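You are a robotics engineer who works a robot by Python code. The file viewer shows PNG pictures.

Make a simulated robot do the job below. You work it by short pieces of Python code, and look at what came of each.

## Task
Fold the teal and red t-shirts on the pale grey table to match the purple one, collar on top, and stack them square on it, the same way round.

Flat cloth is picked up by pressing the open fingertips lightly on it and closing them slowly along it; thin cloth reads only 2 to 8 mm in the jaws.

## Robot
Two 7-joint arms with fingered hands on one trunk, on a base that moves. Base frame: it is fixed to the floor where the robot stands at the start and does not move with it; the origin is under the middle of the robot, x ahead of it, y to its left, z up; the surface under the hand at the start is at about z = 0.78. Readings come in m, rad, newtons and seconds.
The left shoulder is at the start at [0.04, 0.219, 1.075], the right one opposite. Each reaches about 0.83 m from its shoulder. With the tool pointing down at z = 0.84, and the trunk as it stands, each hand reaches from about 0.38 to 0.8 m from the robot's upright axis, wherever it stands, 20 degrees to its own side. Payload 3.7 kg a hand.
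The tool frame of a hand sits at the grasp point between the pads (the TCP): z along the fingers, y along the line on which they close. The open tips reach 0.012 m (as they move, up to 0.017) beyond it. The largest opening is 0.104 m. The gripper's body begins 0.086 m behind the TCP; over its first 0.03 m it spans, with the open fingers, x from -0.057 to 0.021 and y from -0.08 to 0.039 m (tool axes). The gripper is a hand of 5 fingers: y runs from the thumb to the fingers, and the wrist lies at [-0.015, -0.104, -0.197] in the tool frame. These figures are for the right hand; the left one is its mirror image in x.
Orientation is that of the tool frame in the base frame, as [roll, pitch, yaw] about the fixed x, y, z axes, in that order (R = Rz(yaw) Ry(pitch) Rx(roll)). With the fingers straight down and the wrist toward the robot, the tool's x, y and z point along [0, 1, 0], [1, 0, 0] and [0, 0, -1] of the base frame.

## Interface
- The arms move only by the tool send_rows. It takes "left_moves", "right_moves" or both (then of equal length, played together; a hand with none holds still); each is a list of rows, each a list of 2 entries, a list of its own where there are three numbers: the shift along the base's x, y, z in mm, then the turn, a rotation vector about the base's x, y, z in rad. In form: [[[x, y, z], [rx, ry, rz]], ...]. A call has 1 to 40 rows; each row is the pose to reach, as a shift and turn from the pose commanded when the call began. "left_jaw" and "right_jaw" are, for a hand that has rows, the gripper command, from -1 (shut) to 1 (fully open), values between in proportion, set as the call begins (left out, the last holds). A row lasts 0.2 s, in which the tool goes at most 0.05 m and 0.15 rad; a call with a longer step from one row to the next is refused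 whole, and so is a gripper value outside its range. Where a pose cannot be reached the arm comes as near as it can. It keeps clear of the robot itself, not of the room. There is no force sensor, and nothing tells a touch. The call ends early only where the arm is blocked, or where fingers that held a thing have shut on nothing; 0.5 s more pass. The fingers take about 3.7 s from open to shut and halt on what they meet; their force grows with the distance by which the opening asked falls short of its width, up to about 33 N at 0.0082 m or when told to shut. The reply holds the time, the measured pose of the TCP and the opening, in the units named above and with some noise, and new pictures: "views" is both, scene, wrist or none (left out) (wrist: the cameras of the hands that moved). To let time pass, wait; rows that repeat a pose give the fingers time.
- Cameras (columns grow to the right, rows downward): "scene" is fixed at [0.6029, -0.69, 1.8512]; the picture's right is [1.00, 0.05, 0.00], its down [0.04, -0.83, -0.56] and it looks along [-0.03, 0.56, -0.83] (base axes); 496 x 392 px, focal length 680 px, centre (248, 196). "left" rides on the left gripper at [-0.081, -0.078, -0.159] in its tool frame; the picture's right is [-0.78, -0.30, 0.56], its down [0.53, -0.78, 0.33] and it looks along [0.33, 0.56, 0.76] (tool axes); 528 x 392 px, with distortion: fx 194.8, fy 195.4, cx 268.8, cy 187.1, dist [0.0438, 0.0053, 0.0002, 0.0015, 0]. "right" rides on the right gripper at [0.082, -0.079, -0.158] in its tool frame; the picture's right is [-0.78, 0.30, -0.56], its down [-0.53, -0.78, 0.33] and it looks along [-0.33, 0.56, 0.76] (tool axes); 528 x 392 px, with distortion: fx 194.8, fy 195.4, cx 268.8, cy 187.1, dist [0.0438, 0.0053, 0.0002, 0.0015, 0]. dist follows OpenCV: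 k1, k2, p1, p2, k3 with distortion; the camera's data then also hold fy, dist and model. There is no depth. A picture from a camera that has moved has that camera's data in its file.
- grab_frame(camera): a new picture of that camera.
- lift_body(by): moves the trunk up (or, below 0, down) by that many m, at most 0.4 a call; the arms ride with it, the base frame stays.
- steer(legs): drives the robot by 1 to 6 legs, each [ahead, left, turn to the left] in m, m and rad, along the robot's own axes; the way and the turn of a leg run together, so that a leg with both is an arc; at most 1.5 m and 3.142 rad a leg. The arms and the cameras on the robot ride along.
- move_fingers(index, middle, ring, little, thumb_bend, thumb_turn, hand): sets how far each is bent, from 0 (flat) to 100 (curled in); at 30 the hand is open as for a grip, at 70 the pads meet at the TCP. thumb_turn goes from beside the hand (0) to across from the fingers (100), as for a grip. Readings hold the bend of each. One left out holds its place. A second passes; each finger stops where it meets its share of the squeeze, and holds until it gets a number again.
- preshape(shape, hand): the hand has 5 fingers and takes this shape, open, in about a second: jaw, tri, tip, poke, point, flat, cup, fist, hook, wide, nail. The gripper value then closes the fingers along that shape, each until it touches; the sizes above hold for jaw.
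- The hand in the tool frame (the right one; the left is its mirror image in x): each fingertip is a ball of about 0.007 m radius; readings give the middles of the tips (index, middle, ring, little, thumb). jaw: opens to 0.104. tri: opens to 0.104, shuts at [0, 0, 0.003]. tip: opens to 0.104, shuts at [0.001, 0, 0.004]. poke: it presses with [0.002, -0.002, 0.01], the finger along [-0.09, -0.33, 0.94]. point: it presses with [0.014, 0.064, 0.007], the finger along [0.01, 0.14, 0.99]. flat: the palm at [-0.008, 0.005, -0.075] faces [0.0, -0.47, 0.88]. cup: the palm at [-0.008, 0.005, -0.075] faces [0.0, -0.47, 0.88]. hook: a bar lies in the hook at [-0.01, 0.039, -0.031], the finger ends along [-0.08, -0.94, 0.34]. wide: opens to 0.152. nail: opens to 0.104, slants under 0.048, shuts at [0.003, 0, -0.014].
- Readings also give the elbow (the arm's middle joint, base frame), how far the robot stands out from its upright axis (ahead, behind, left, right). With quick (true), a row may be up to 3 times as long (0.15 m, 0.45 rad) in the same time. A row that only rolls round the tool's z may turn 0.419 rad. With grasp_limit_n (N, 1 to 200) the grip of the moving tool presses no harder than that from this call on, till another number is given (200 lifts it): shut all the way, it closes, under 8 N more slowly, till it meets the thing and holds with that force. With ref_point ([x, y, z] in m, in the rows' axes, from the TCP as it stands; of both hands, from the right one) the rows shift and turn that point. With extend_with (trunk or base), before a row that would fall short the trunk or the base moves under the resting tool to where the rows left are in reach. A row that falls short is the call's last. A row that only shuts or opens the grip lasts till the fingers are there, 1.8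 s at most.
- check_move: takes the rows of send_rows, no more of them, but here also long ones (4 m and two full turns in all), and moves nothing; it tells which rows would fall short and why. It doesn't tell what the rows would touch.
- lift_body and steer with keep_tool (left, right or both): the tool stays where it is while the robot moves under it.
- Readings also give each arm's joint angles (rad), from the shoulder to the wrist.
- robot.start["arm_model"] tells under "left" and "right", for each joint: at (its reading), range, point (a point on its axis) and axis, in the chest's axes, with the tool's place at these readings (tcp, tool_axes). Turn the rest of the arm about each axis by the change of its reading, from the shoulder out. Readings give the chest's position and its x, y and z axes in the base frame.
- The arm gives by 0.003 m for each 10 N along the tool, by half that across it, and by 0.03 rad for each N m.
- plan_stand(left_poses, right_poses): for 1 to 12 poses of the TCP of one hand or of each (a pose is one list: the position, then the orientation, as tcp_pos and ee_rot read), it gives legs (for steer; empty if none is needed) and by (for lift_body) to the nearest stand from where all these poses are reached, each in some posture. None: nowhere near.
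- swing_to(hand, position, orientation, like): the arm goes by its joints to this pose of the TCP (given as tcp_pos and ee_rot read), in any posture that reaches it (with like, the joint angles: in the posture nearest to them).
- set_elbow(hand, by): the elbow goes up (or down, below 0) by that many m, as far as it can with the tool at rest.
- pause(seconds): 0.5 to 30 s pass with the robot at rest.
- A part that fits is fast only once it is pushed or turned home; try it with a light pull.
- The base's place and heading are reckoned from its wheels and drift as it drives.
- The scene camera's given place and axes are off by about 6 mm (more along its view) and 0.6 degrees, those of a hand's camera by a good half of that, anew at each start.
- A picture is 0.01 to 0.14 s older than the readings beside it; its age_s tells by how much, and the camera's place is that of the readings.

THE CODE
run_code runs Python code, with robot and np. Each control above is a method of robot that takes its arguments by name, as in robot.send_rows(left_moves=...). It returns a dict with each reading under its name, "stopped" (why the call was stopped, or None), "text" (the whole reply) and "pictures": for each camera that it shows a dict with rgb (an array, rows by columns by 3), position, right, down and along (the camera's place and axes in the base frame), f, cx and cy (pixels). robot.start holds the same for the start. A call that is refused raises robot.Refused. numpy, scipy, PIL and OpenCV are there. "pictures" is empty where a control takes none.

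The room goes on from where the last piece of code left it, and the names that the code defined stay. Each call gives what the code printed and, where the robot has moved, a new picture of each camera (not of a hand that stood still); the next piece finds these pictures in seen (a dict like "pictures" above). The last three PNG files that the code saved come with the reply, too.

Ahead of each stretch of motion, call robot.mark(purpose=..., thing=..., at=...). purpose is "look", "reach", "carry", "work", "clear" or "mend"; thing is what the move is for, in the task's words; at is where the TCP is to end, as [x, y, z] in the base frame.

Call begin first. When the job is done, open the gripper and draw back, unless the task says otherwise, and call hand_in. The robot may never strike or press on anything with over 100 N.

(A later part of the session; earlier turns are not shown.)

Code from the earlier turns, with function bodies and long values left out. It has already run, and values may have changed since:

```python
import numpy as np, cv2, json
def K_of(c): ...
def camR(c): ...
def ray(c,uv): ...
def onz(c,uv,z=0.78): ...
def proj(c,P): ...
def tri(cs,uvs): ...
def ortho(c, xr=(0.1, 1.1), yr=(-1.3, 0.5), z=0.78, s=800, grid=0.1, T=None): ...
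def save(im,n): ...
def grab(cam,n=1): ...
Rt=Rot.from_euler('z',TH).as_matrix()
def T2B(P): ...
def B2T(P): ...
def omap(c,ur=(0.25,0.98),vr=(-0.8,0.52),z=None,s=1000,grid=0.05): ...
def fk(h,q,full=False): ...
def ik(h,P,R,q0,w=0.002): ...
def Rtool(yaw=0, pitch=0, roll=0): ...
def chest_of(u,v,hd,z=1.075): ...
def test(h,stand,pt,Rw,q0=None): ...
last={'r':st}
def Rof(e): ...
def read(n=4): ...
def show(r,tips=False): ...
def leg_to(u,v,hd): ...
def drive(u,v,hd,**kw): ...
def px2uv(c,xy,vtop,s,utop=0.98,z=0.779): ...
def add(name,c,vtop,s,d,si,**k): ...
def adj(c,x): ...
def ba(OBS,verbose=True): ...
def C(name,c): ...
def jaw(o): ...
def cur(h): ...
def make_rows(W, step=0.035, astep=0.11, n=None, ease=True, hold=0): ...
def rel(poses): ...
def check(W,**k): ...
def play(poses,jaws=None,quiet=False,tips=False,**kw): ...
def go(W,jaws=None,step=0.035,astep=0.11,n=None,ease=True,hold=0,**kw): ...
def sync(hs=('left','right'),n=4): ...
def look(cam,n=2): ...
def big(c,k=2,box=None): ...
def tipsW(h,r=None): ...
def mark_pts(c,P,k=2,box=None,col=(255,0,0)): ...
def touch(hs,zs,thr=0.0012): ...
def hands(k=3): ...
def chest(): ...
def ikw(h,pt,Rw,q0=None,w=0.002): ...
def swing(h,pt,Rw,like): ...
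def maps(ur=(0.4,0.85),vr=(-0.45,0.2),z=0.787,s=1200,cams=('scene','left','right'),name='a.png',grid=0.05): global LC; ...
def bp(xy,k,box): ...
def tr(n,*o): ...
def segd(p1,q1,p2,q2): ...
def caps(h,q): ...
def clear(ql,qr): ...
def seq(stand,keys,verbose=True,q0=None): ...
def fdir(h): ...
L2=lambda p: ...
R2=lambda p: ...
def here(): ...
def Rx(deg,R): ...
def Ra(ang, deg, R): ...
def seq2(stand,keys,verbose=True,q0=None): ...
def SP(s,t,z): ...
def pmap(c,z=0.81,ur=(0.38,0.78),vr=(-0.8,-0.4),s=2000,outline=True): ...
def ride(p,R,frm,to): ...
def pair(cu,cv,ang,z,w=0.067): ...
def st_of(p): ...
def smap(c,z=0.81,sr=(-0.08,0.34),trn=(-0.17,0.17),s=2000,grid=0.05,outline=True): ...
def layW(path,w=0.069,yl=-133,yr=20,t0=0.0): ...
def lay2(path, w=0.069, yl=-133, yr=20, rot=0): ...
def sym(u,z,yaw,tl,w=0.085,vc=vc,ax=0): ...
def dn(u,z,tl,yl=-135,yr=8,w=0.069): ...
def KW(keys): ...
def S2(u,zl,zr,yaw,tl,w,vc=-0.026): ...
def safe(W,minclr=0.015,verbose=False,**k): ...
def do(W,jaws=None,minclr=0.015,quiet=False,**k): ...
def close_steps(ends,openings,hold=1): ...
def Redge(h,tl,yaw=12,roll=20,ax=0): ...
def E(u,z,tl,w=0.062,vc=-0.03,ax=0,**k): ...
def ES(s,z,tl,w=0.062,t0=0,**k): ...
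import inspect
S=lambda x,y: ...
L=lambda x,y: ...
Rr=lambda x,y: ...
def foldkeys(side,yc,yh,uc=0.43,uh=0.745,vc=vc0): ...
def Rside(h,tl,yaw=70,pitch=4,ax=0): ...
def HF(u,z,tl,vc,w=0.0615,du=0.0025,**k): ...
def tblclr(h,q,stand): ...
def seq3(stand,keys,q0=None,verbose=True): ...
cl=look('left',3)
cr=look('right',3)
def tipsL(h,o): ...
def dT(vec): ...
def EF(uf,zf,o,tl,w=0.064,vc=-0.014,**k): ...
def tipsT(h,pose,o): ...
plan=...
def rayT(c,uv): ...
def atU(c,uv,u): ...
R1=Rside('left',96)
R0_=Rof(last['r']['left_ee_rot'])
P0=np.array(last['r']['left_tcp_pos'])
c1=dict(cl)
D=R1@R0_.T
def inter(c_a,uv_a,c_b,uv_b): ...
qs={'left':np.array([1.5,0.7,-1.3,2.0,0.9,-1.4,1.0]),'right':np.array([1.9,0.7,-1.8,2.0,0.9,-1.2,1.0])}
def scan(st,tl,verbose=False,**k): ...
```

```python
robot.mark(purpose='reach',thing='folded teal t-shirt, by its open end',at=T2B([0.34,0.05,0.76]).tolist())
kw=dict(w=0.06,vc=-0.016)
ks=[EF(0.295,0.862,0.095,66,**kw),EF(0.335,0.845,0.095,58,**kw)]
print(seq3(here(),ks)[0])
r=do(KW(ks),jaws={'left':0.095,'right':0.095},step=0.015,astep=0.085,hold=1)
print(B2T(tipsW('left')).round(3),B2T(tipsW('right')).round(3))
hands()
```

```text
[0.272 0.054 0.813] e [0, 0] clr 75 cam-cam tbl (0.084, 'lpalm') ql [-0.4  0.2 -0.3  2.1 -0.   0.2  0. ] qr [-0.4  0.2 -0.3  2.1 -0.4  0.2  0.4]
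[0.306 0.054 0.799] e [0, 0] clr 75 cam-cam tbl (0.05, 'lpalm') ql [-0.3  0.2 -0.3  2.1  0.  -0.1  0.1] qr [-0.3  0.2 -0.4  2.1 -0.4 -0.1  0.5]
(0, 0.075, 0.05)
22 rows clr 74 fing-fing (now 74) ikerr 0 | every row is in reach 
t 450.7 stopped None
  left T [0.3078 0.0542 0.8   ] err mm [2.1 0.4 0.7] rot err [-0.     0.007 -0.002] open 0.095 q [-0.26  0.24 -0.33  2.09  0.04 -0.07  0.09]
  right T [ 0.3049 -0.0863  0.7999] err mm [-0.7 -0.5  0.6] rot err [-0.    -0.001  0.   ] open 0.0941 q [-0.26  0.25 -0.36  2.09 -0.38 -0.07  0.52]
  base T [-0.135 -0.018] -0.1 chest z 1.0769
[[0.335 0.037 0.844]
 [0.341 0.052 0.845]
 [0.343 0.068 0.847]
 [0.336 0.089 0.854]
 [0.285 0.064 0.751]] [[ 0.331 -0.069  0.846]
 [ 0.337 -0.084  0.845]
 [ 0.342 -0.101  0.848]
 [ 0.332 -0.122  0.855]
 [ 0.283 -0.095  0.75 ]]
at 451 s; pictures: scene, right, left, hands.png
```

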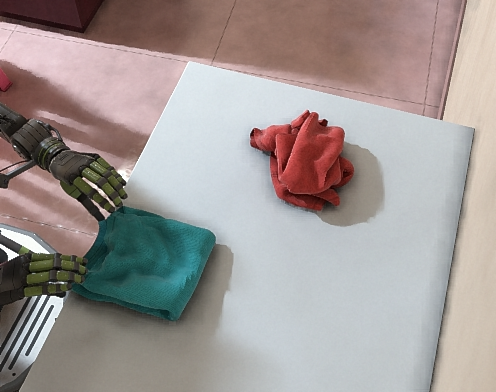

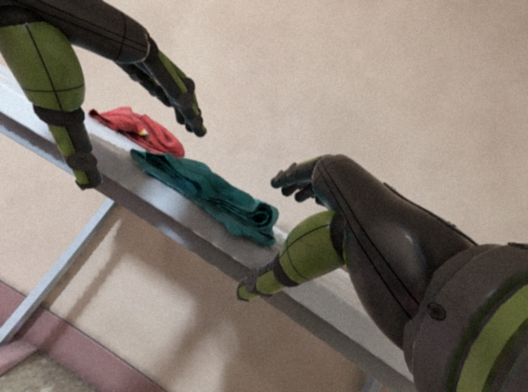

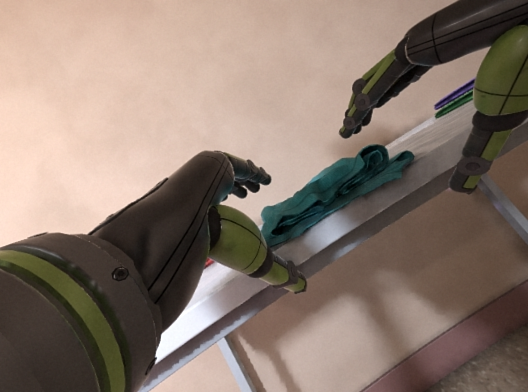

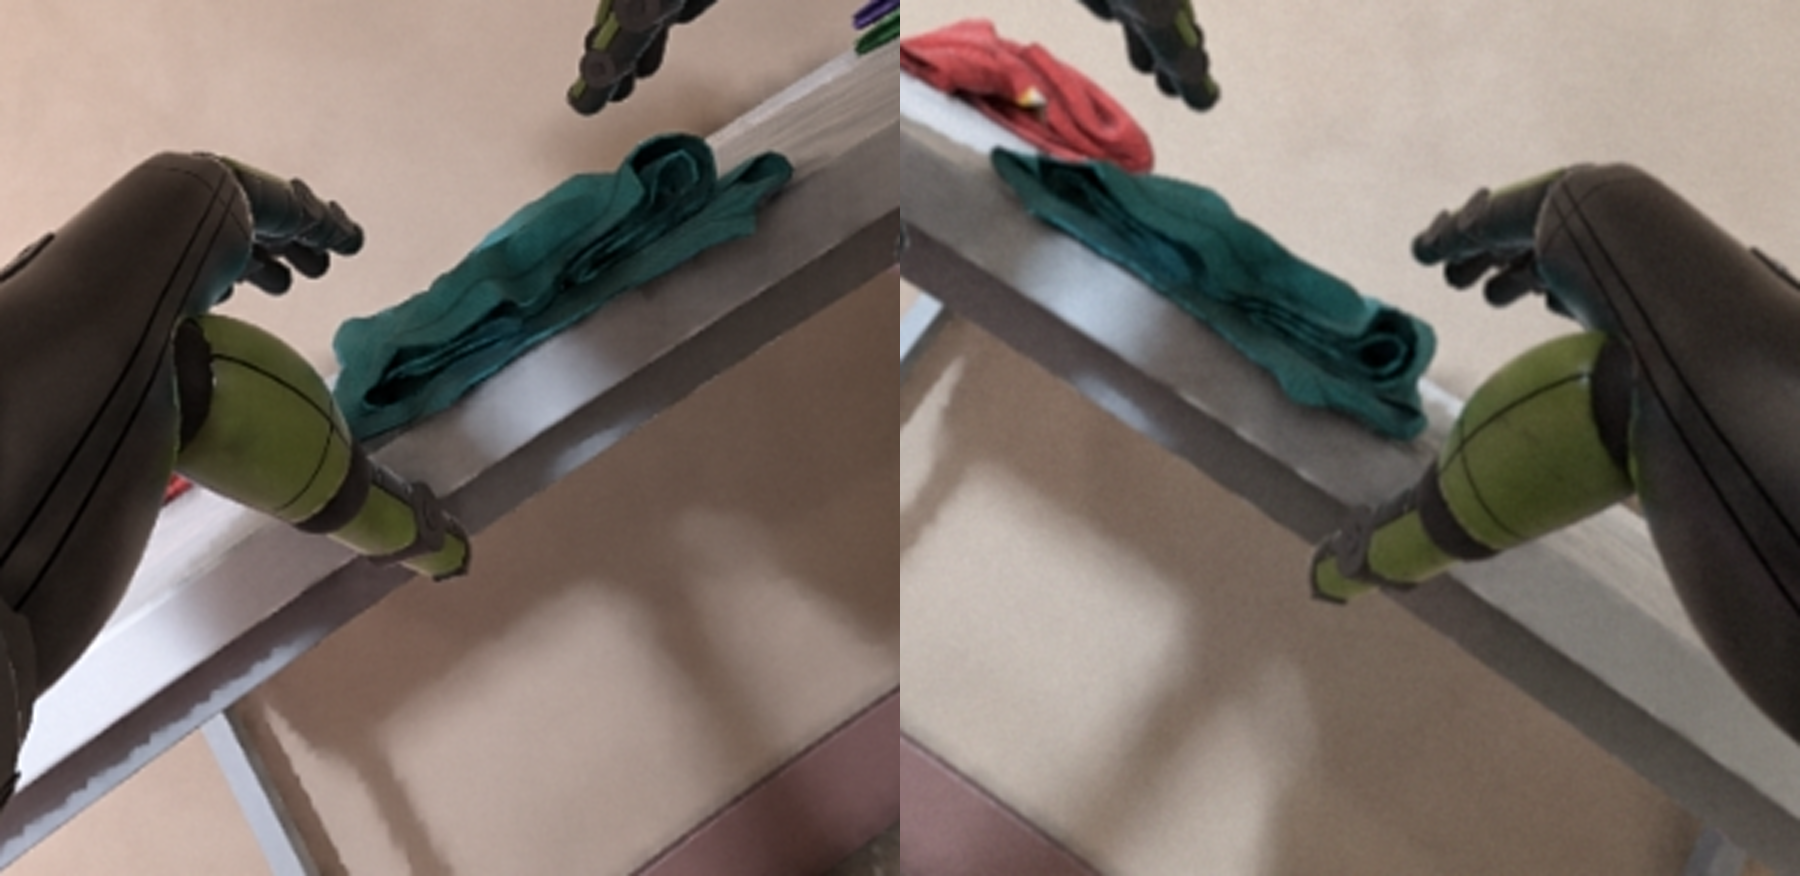

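```python
cl=look('left',2); cr=look('right',3)
HL=lambda x,y:(cl,bp((x,y),3,(150,100))); HR=lambda x,y:(cr,bp((x-900,y),3,(100,100)))
tr('R collar tip',HL(752,232),HR(1283,388)); tr('R shoulder fold',HL(790,168),HR(1420,428)); tr('roll centre',HL(680,180),HR(1382,350))
ks=[EF(0.352,0.826,0.095,56,**kw),EF(0.370,0.812,0.095,55,**kw),EF(0.372,0.7885,0.095,55,**kw)]
r=do(KW(ks),step=0.012,hold=2)
print(B2T(tipsW('left')).round(3),B2T(tipsW('right')).round(3))
hands()
```

```text
R collar tip [ 0.281 -0.058  0.779] [4.9 4.9]
R shoulder fold [ 0.309 -0.1    0.786] [6.6 6.6]
roll centre [ 0.322 -0.075  0.801] [6.3 6.3]
10 rows clr 75 cam-cam (now 76) ikerr 0 | every row is in reach 
t 453.2 stopped None
  left T [0.3414 0.0539 0.7469] err mm [1.1 0.1 2.5] rot err [-0.    -0.002 -0.002] open 0.095 q [-0.16  0.23 -0.36  1.86  0.07  0.02  0.11]
  right T [ 0.3391 -0.0856  0.7489] err mm [-1.2  0.3  4.5] rot err [ 0.011 -0.013  0.001] open 0.0967 q [-0.17  0.21 -0.34  1.86 -0.36  0.04  0.52]
  base T [-0.135 -0.018] -0.1 chest z 1.0768
[[0.37  0.036 0.792]
 [0.376 0.052 0.792]
 [0.379 0.068 0.792]
 [0.372 0.089 0.8  ]
 [0.316 0.064 0.699]] [[ 0.367 -0.067  0.795]
 [ 0.375 -0.083  0.795]
 [ 0.378 -0.101  0.795]
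 [ 0.369 -0.121  0.803]
 [ 0.315 -0.094  0.7  ]]
at 453 s; pictures: scene, right, left, hands.png
```

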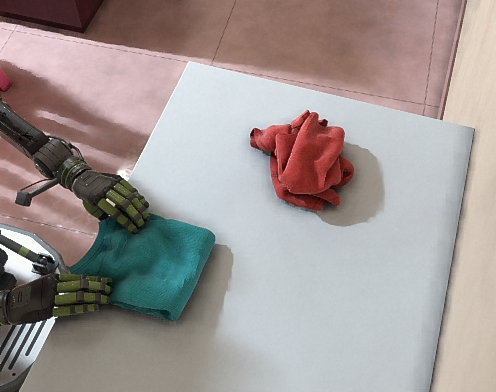

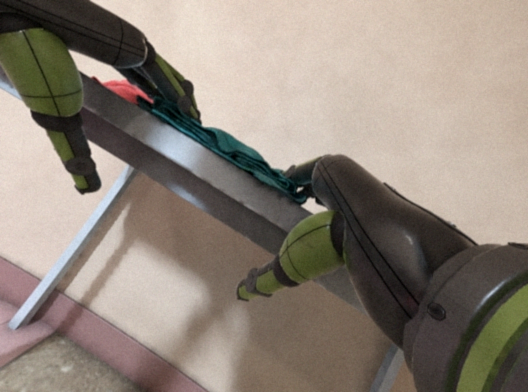

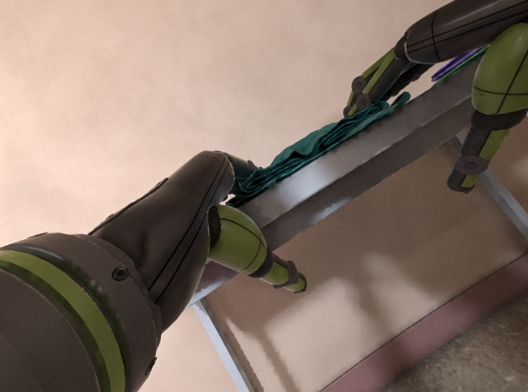

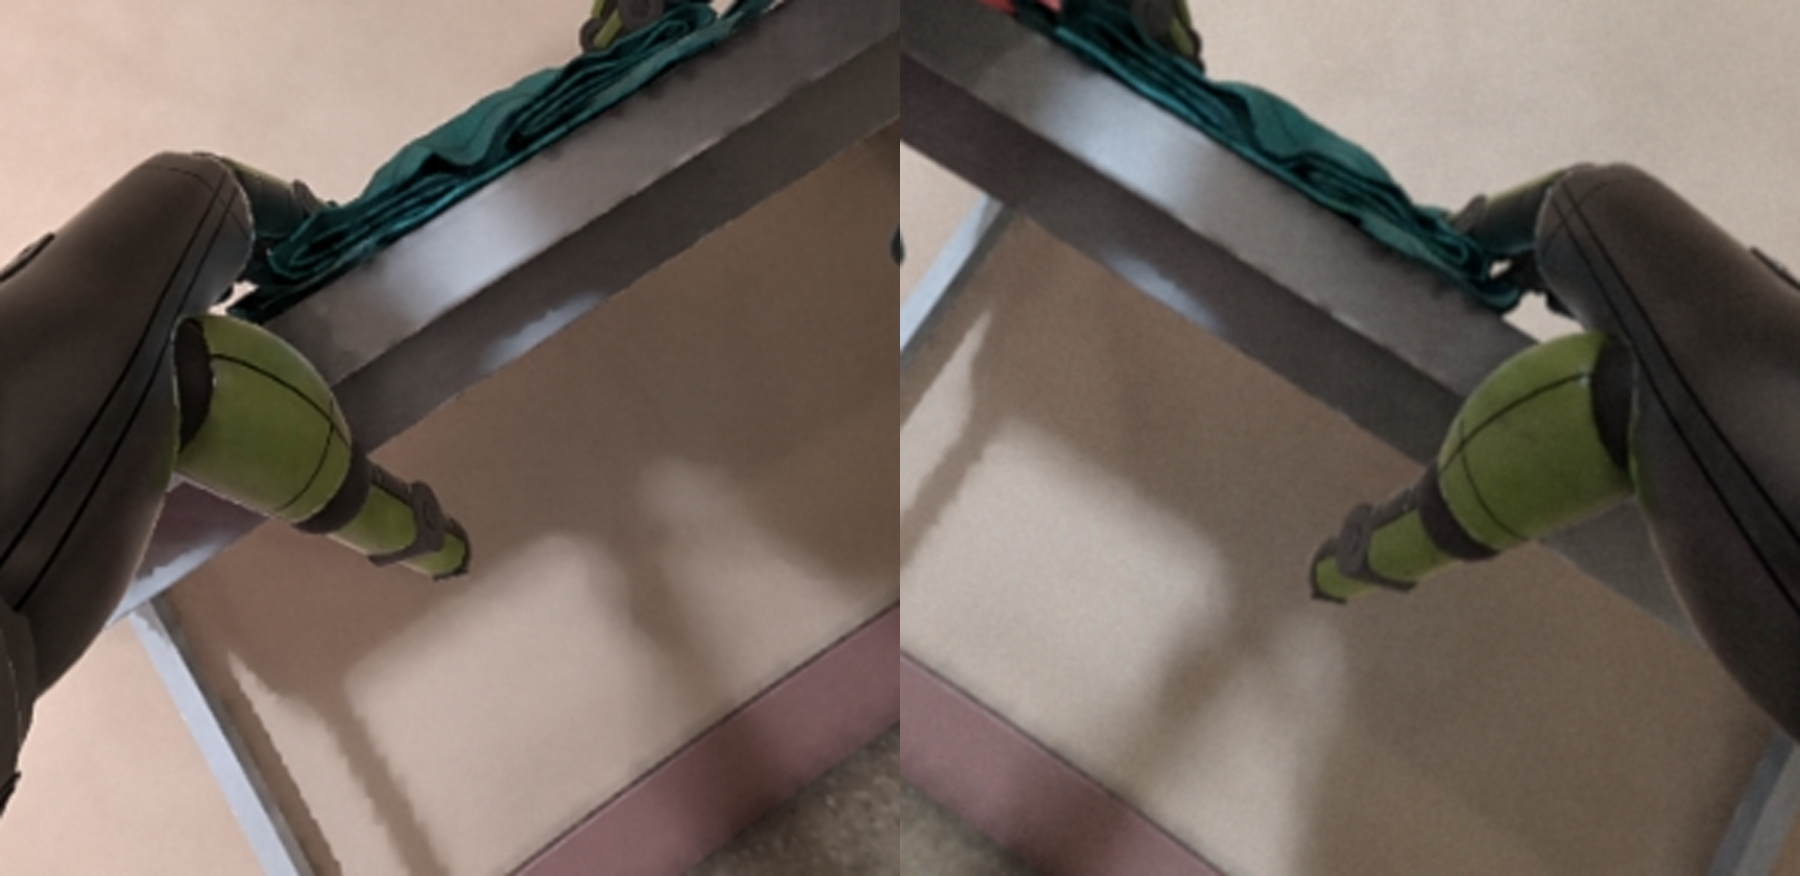

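```python
def EF2(uf,zl,zr,o,tl,**k): return [EF(uf,zl,o,tl,**k)[0],EF(uf,zr,o,tl,**k)[1]]
robot.mark(purpose='work',thing='folded teal t-shirt: slide its open end over the table edge and grip it',at=T2B([0.297,0.045,0.785]).tolist())
r=do(KW([EF2(0.324,0.790,0.792,0.055,55,**kw)]),jaws={'left':0.055,'right':0.055},n=7,ease=False,hold=1)
print(B2T(tipsW('left')).round(3),B2T(tipsW('right')).round(3))
hands()
```

```text
8 rows clr 67 cam-cam (now 75) ikerr 0 | every row is in reach 
t 455.3 stopped None
  left T [0.3038 0.0504 0.764 ] err mm [1.5 0.4 1.3] rot err [ 0.002  0.002 -0.004] open 0.0545 q [-0.28  0.23 -0.35  2.01  0.04 -0.03  0.09]
  right T [ 0.3017 -0.0819  0.7665] err mm [-0.7 -0.   1.8] rot err [ 0.005  0.003 -0.002] open 0.0535 q [-0.28  0.22 -0.36  2.02 -0.37 -0.03  0.5 ]
  base T [-0.135 -0.018] -0.1 chest z 1.0768
[[0.323 0.036 0.793]
 [0.33  0.052 0.792]
 [0.332 0.069 0.792]
 [0.329 0.087 0.801]
 [0.29  0.056 0.736]] [[ 0.32  -0.068  0.796]
 [ 0.328 -0.084  0.796]
 [ 0.332 -0.1    0.795]
 [ 0.327 -0.119  0.803]
 [ 0.29  -0.085  0.741]]
at 456 s; pictures: scene, right, left, hands.png
```

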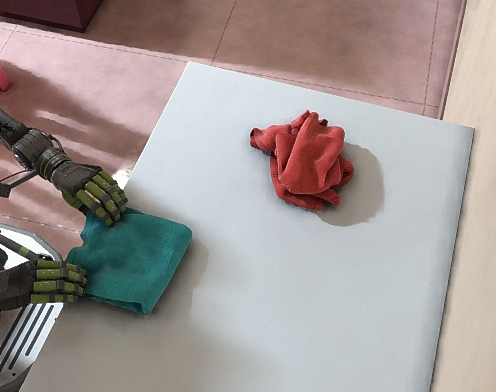

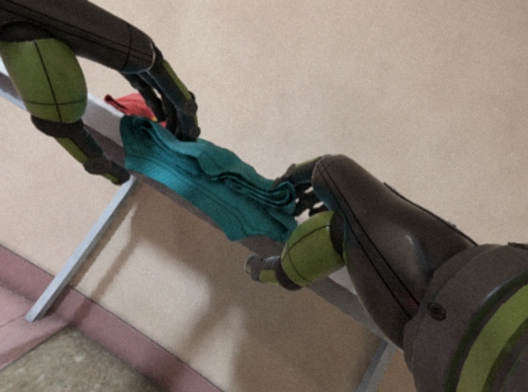

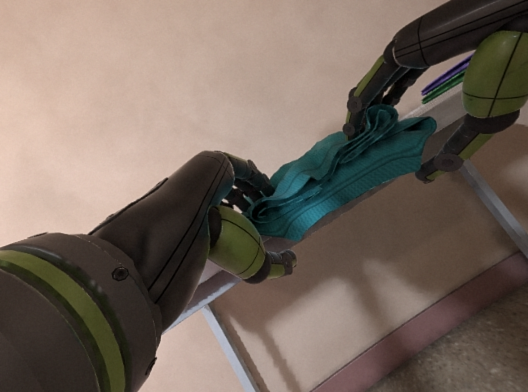

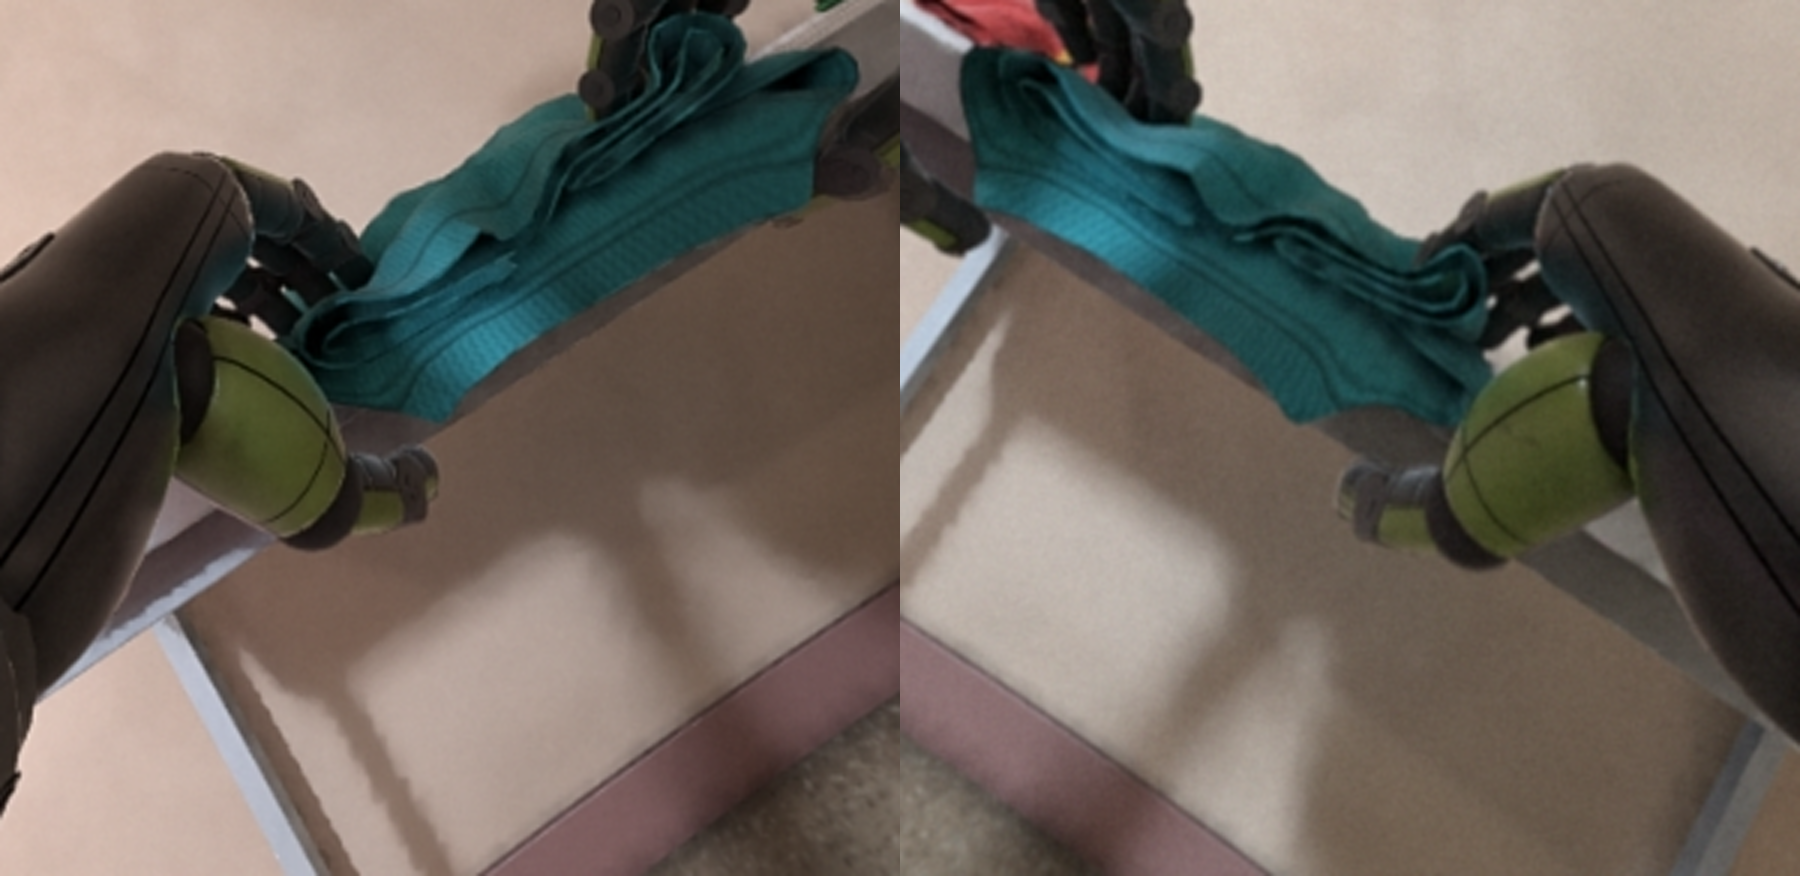

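```python
def step_to(k,o,hold=0):
    r=go({'left':[k[0]],'right':[k[1]]},jaws={'left':o,'right':o},n=1,hold=hold,quiet=True)
    print(o,r['left_opening'],r['right_opening'],B2T(tipsW('left'))[[0,1,4]][:,[0,2]].round(3).tolist(),B2T(tipsW('right'))[[0,1,4]][:,[0,2]].round(3).tolist(),r['stopped']); return r
for uf,o in [(0.321,0.038),(0.313,0.022),(0.304,0.008)]:
    r=step_to(EF2(uf,0.791,0.793,o,55,**kw),o)
r=step_to(EF2(0.302,0.793,0.794,0.005,55,**kw),0.0,hold=2)
hands()
```

```text
0.038 0.0439 0.0429 [[0.32, 0.794], [0.328, 0.793], [0.292, 0.745]] [[0.318, 0.796], [0.326, 0.795], [0.29, 0.747]] None
0.022 0.0191 0.0185 [[0.31, 0.793], [0.316, 0.794], [0.297, 0.782]] [[0.308, 0.794], [0.316, 0.795], [0.297, 0.781]] None
0.008 0.0116 0.0125 [[0.303, 0.795], [0.309, 0.794], [0.293, 0.784]] [[0.301, 0.797], [0.307, 0.798], [0.291, 0.785]] None
0.0 0.0066 0.0043 [[0.302, 0.797], [0.309, 0.795], [0.291, 0.785]] [[0.3, 0.799], [0.306, 0.798], [0.289, 0.786]] None
at 460 s; pictures: scene, right, left, hands.png
```

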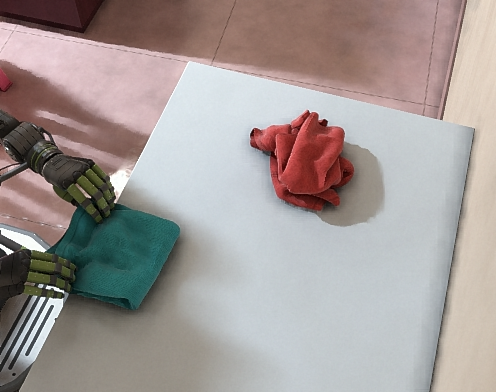

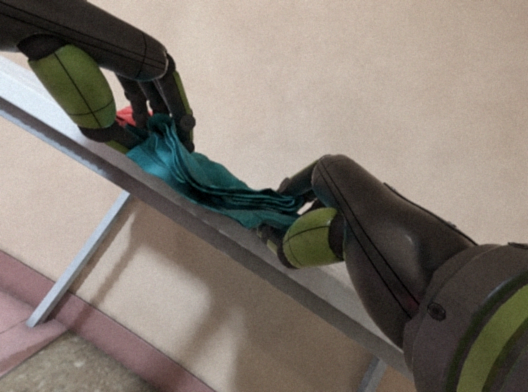

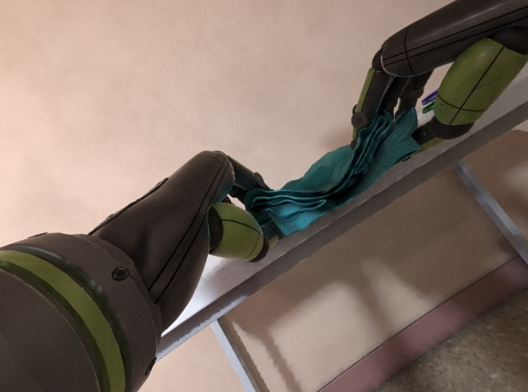

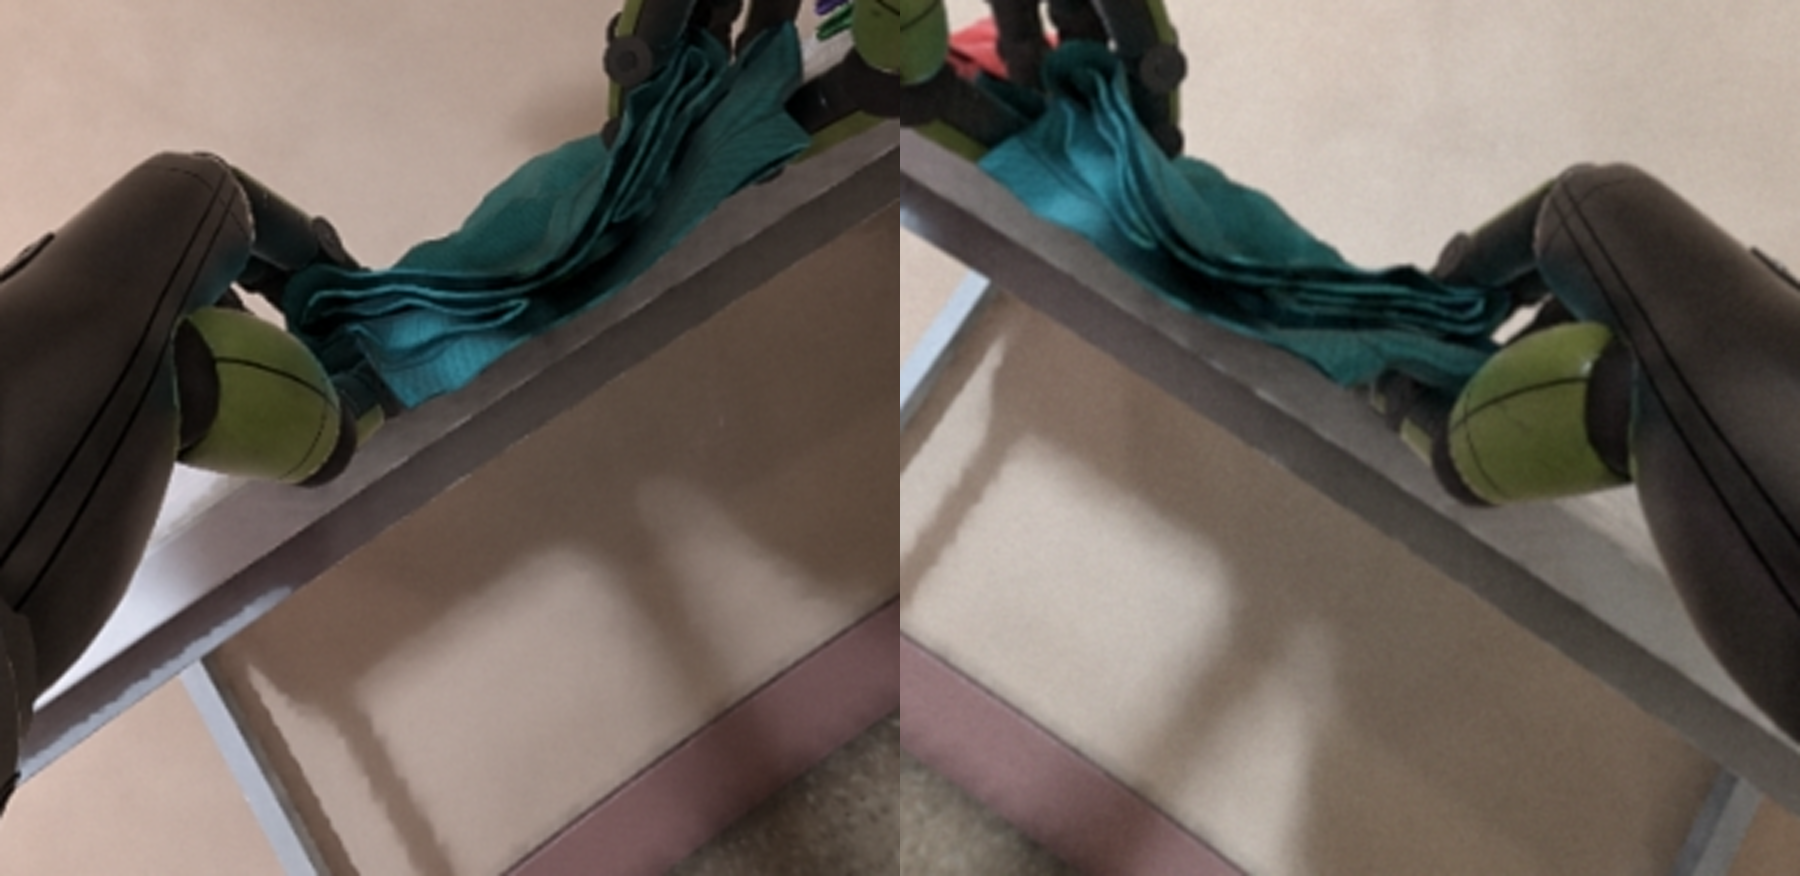

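```python
print(cur('left'),cur('right'))
wT=(cur('left')[1]-cur('right')[1])/2; vT=(cur('left')[1]+cur('right')[1])/2; print(wT,vT)
for st in [(0.12,-0.39,-3,1.077),(0.12,-0.39,-3,1.12)]:
    print(st,scan(st,-35))
robot.mark(purpose='carry',thing='folded teal t-shirt, to the purple one',at=T2B(SP(0.16,0.06,0.84)).tolist())
wT=0.063
ks=[E(0.303,0.825,48,wT,vT),E(0.325,0.885,35,wT,vT),E(0.345,0.95,22,wT,vT),E(0.335,1.02,12,wT,vT)]
print(seq3(here(),ks)[0])
r=do(KW(ks),step=0.022,astep=0.08,hold=1)
LC={k:look(k,3) for k in ['scene','left','right']}
save(np.hstack([big(LC['left'],2),big(LC['right'],2)]),'a.png')
```

```text
[0.293 0.045 0.787] [ 0.293 -0.077  0.788]
0.061023916183545864 -0.015999999999999993
(0.12, -0.39, -3, 1.077) ([0, 0, 0], [0, 0, 0, 0, 0], 0.063)
(0.12, -0.39, -3, 1.12) ([0, 0, 0], [0, 0, 0, 0, 0], 0.063)
[0.303 0.047 0.825] e [0, 0] clr 61 cam-cam tbl (0.074, 'lpalm') ql [-0.2  0.2 -0.3  2.3  0.1 -0.4  0.1] qr [-0.2  0.3 -0.4  2.3 -0.2 -0.5  0.5]
[0.325 0.047 0.885] e [0, 0] clr 61 cam-cam tbl (0.129, 'lpalm') ql [ 0.1  0.1 -0.3  2.4  0.2 -1.1  0.2] qr [ 0.2  0.3 -0.4  2.4  0.1 -1.   0.5]
[0.345 0.047 0.95 ] e [0, 0] clr 61 cam-cam tbl (0.175, 'rfore') ql [ 0.5  0.1 -0.3  2.3  0.3 -1.6  0.3] qr [ 0.6  0.3 -0.4  2.3  0.4 -1.5  0.5]
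[0.335 0.047 1.02 ] e [0, 0] clr 61 cam-cam tbl (0.138, 'lup') ql [ 0.9  0.1 -0.3  2.2  0.5 -2.   0.6] qr [ 0.9  0.2 -0.3  2.2  0.6 -1.9  0.7]
(0, 0.061, 0.074)
15 rows clr 58 cam-cam (now 57) ikerr 0 | every row is in reach 
t 464.0 stopped None
  left T [0.3361 0.0463 1.0207] err mm [ 1.1 -0.7  0.7] rot err [-0.003  0.009  0.004] open 0.0063 q [ 0.95  0.28 -0.39  2.18  0.68 -1.86  0.76]
  right T [ 0.3344 -0.0787  1.0198] err mm [-0.6  0.3 -0.2] rot err [-0.002  0.006 -0.001] open 0.003 q [ 0.95  0.28 -0.41  2.19  0.68 -1.86  0.77]
  base T [-0.135 -0.018] -0.1 chest z 1.0761
at 465 s; pictures: scene, right, left
```

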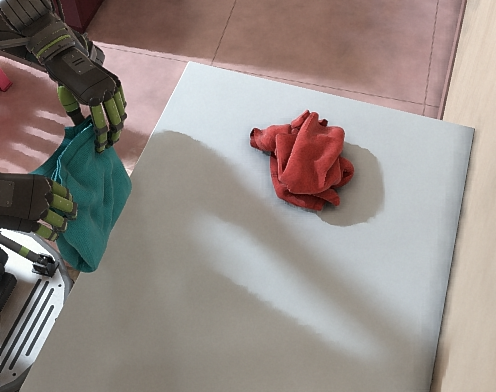

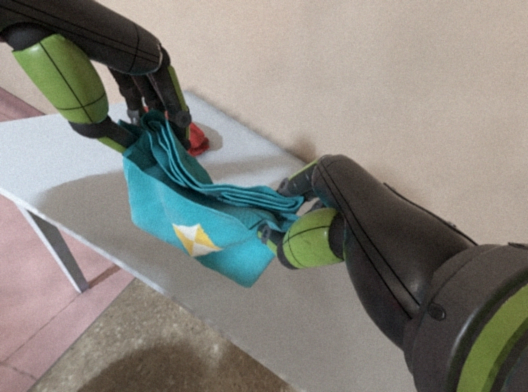

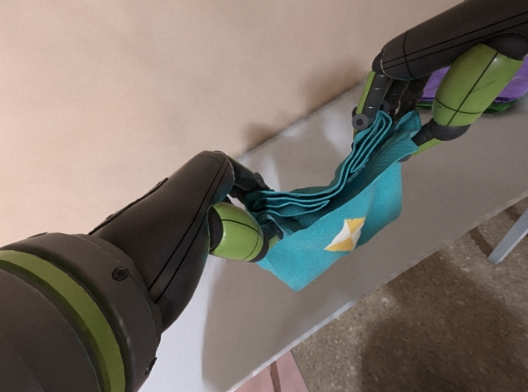

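```python
save(np.hstack([big(LC['left'],4,(220,80,460,320)),big(LC['right'],4,(100,80,340,320))]),'a.png')
save(big(LC['scene'],5,(0,60,200,300)),'b.png')
```

```text
at 465 s; pictures: a.png, b.png
```

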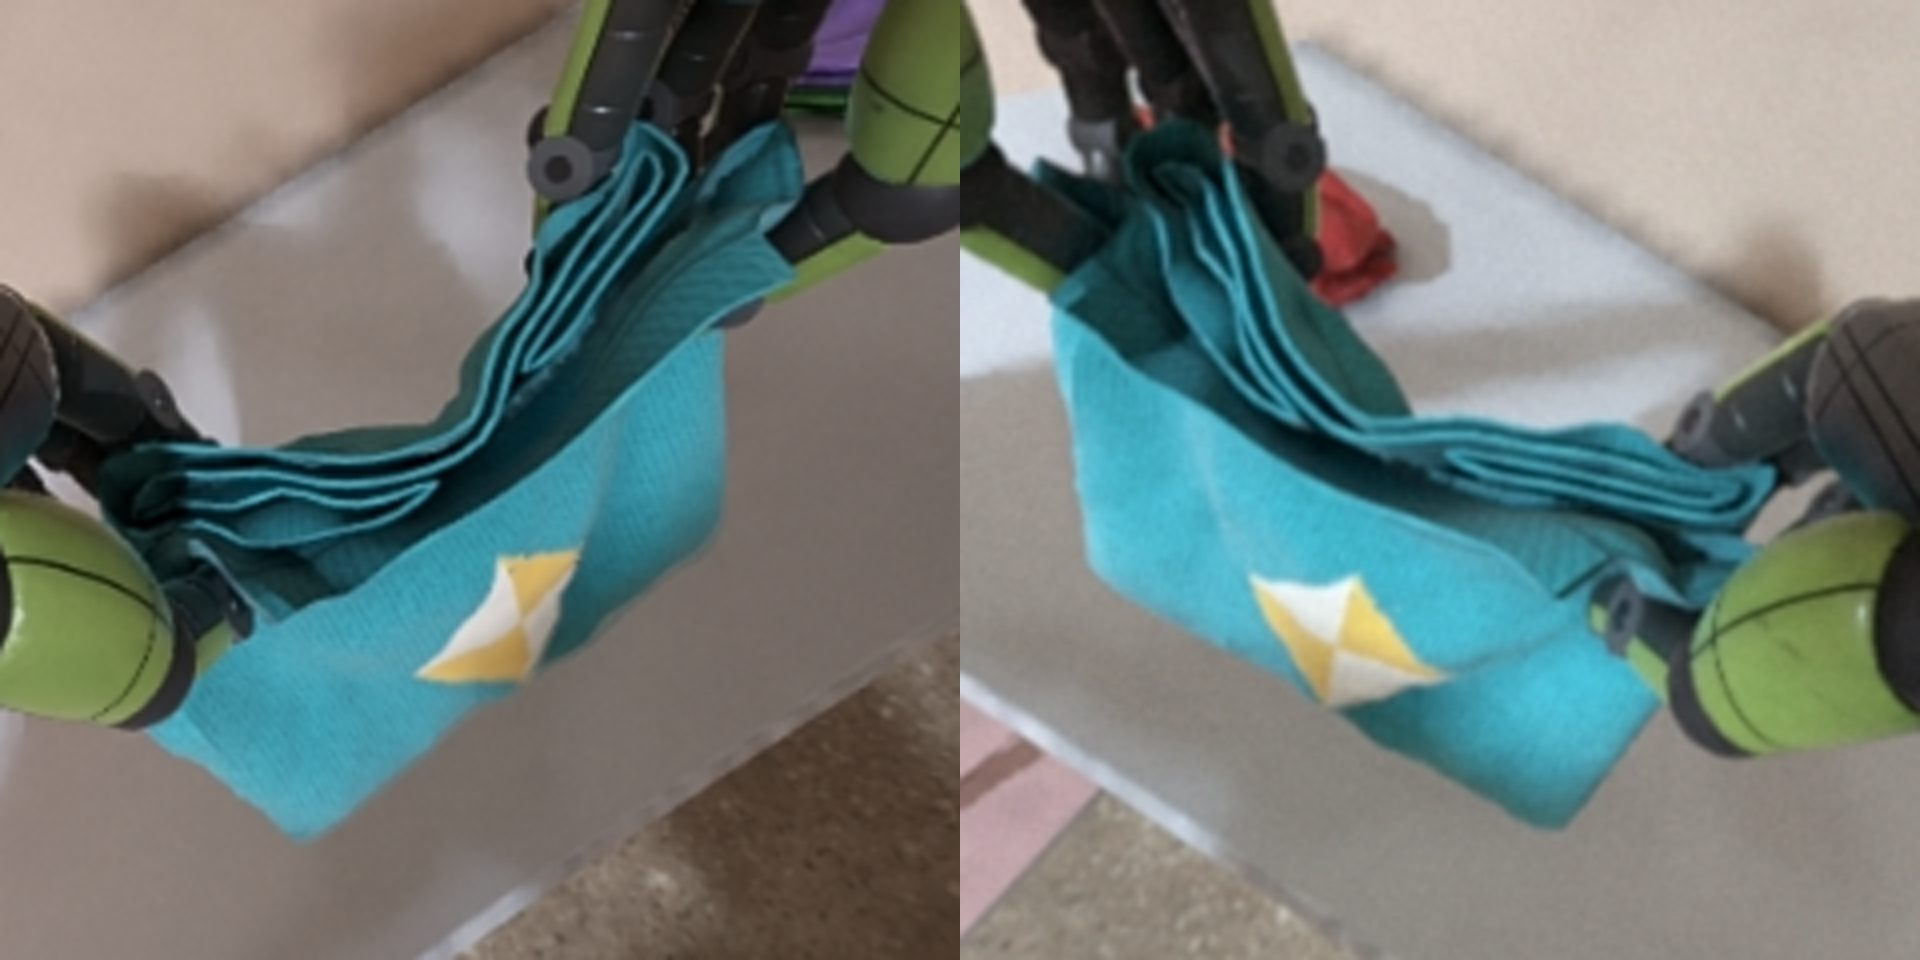

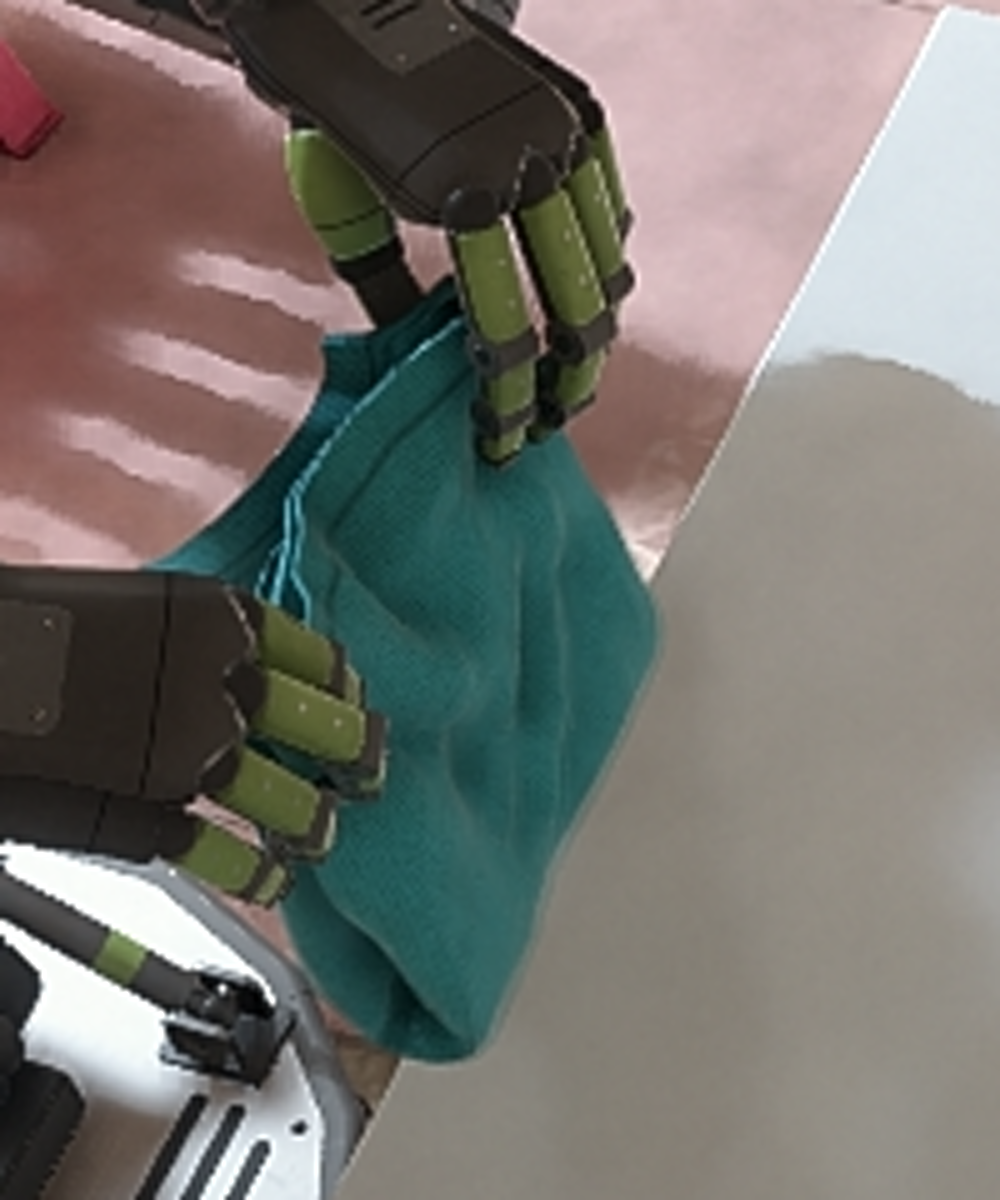

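```python
L4=lambda x,y:(LC['left'],bp((x,y),4,(220,80))); R4=lambda x,y:(LC['right'],bp((x-960,y),4,(100,80))); S5=lambda x,y:(LC['scene'],bp((x,y),5,(0,60)))
tr('bottom L',L4(300,838),R4(1100,572)); tr('bottom R',L4(720,535),R4(1548,828))
tr('bottom L',L4(300,838),R4(1100,572),S5(655,630)); tr('bottom R',L4(720,535),R4(1548,828),S5(450,1060))
tr('print bottom',L4(522,684),R4(1328,707))
print(B2T(last['r']['left_elbow']),B2T(last['r']['right_elbow']))
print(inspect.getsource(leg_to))
```

```text
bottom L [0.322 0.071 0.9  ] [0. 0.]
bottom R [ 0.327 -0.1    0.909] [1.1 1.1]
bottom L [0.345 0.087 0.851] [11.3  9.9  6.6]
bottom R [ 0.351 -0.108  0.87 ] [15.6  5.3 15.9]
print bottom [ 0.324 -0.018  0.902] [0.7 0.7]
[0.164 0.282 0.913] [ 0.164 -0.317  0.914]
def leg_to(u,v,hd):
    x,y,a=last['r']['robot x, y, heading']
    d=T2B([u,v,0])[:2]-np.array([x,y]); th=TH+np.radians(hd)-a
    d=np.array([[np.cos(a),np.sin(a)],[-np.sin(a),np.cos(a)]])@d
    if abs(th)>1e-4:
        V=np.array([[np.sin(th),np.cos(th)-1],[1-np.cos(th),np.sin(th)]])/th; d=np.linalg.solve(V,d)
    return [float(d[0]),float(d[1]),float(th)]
at 465 s; pictures: none, as the robot has not moved
```

```python
r=drive(0.118,-0.388,-3)
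LC={k:look(k,3) for k in ['left','right']}
save(np.hstack([smap(LC['left']),smap(LC['right'])]),'a.png')
print(B2T(last['r']['left_elbow']),B2T(last['r']['right_elbow']))
```

```text
t 468.4 stopped None
  left T [ 0.6043 -0.3559  1.0202] err mm [0. 0. 0.] rot err [0. 0. 0.] open 0.0063 q [ 0.95  0.28 -0.39  2.18  0.68 -1.86  0.76]
  right T [ 0.5967 -0.4812  1.0197] err mm [0. 0. 0.] rot err [0. 0. 0.] open 0.0013 q [ 0.96  0.28 -0.41  2.18  0.68 -1.86  0.77]
  base T [ 0.129 -0.394] -3.2 chest z 1.0761
[ 0.444 -0.111  0.913] [ 0.413 -0.71   0.914]
at 469 s; pictures: scene, right, left, a.png
```

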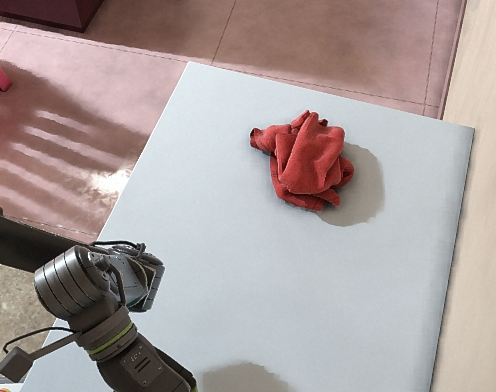

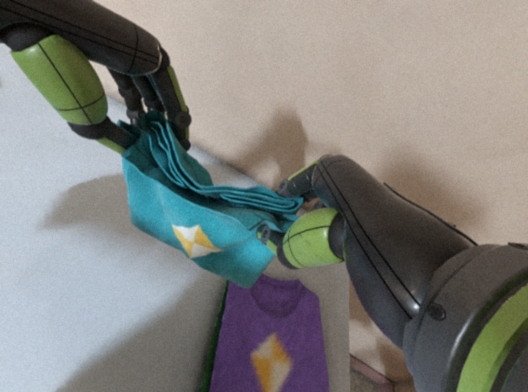

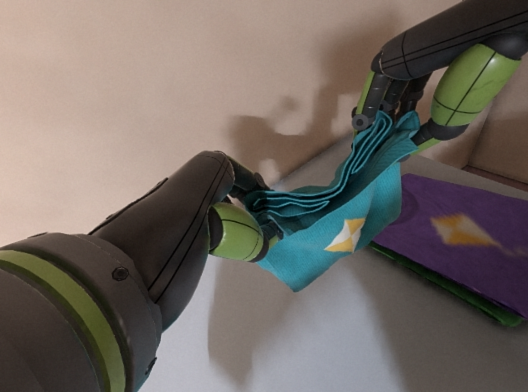

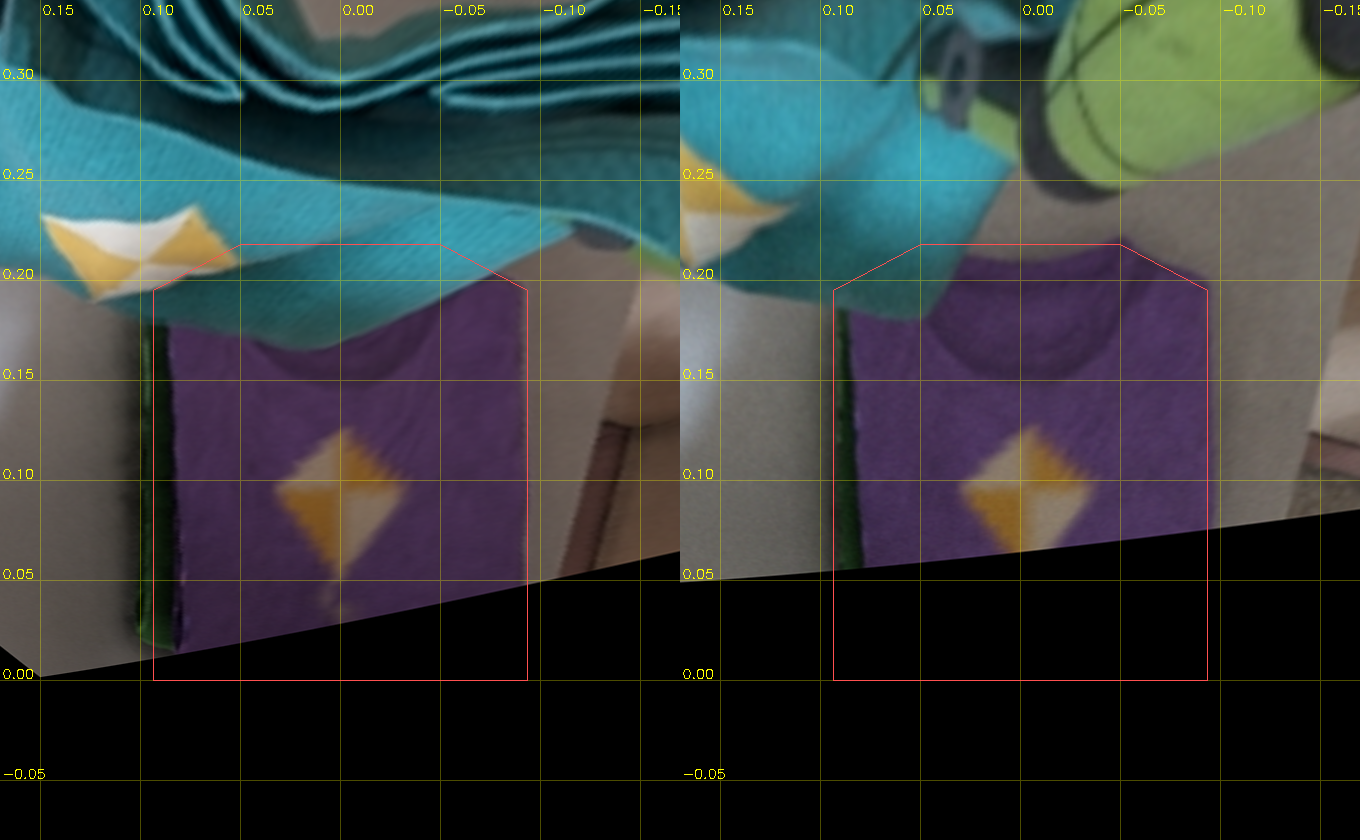

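```python
t0=-0.003-0.002
LP=[(0.04,1.015,10),(0.008,1.0,8),(0.008,0.968,3),(0.055,0.945,-8),(0.10,0.905,-20),(0.135,0.865,-30),(0.15,0.84,-35)]
ks=[E(0.55,1.02,11,wT,-0.52,7)]+[ES(s,z,tl,wT,t0) for s,z,tl in LP]
print(seq3(here(),ks)[0])
poses=make_rows(KW(ks),0.03,0.1); print(len(poses['left']))
print(robot.check_move(**rel(poses))['text'][:900])
```

```text
[ 0.542 -0.457  1.02 ] e [0, 0] clr 61 cam-cam tbl (0.067, 'rup') ql [ 1.3  0.2 -1.   2.2  0.6 -2.   1.5] qr [ 0.8  0.5 -0.   2.2  1.1 -1.9  0.5]
[ 0.494 -0.547  1.015] e [0, 0] clr 61 cam-cam tbl (0.064, 'rfore') ql [ 1.7 -0.1 -1.3  2.   0.8 -2.   2. ] qr [ 0.7  0.6  0.3  2.1  1.4 -2.   0.2]
[ 0.463 -0.556  1.   ] e [0, 0] clr 61 cam-cam tbl (0.055, 'rfore') ql [ 1.7 -0.1 -1.4  2.   0.9 -2.   2.2] qr [ 0.6  0.6  0.4  2.2  1.5 -2.   0.2]
[ 0.463 -0.556  0.968] e [0, 0] clr 61 cam-cam tbl (0.046, 'rfore') ql [ 1.6 -0.1 -1.4  2.1  0.9 -1.9  2.2] qr [ 0.5  0.6  0.3  2.1  1.4 -2.   0.2]
[ 0.508 -0.544  0.945] e [0, 0] clr 61 cam-cam tbl (0.067, 'rfore') ql [ 1.5  0.1 -1.4  2.   0.9 -1.7  2. ] qr [ 0.7  0.6  0.   1.9  1.3 -2.   0.2]
[ 0.552 -0.532  0.905] e [0, 0] clr 61 cam-cam tbl (0.084, 'rfore') ql [ 1.4  0.2 -1.3  1.8  1.  -1.5  1.8] qr [ 0.8  0.6 -0.2  1.6  1.2 -2.   0.2]
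[ 0.585 -0.523  0.865] e [0, 0] clr 61 cam-cam tbl (0.098, 'rfore') ql [ 1.3  0.2 -1.3  1.6  1.1 -1.4  1.7] qr [ 0.9  0.5 -0.3  1.3  1.1 -2.   0.1]
[ 0.6   -0.519  0.84 ] e [0, 0] clr 61 cam-cam tbl (0.083, 'lpalm') ql [ 1.3  0.2 -1.3  1.5  1.2 -1.4  1.6] qr [ 1.   0.4 -0.4  1.1  1.1 -1.9  0.1]
(0, 0.061, 0.046)
21
every row is in reach
left fingertips at the last pose, as now bent (base frame): [[0.453, -0.666, 0.832], [0.452, -0.65, 0.826], [0.449, -0.631, 0.827], [0.456, -0.614, 0.83], [0.441, -0.658, 0.842]]
right fingertips at the last pose, as now bent (base frame): [[0.452, -0.772, 0.833], [0.451, -0.788, 0.827], [0.445, -0.808, 0.827], [0.454, -0.825, 0.831], [0.44, -0.781, 0.843]]
at 469 s; pictures: scene
```

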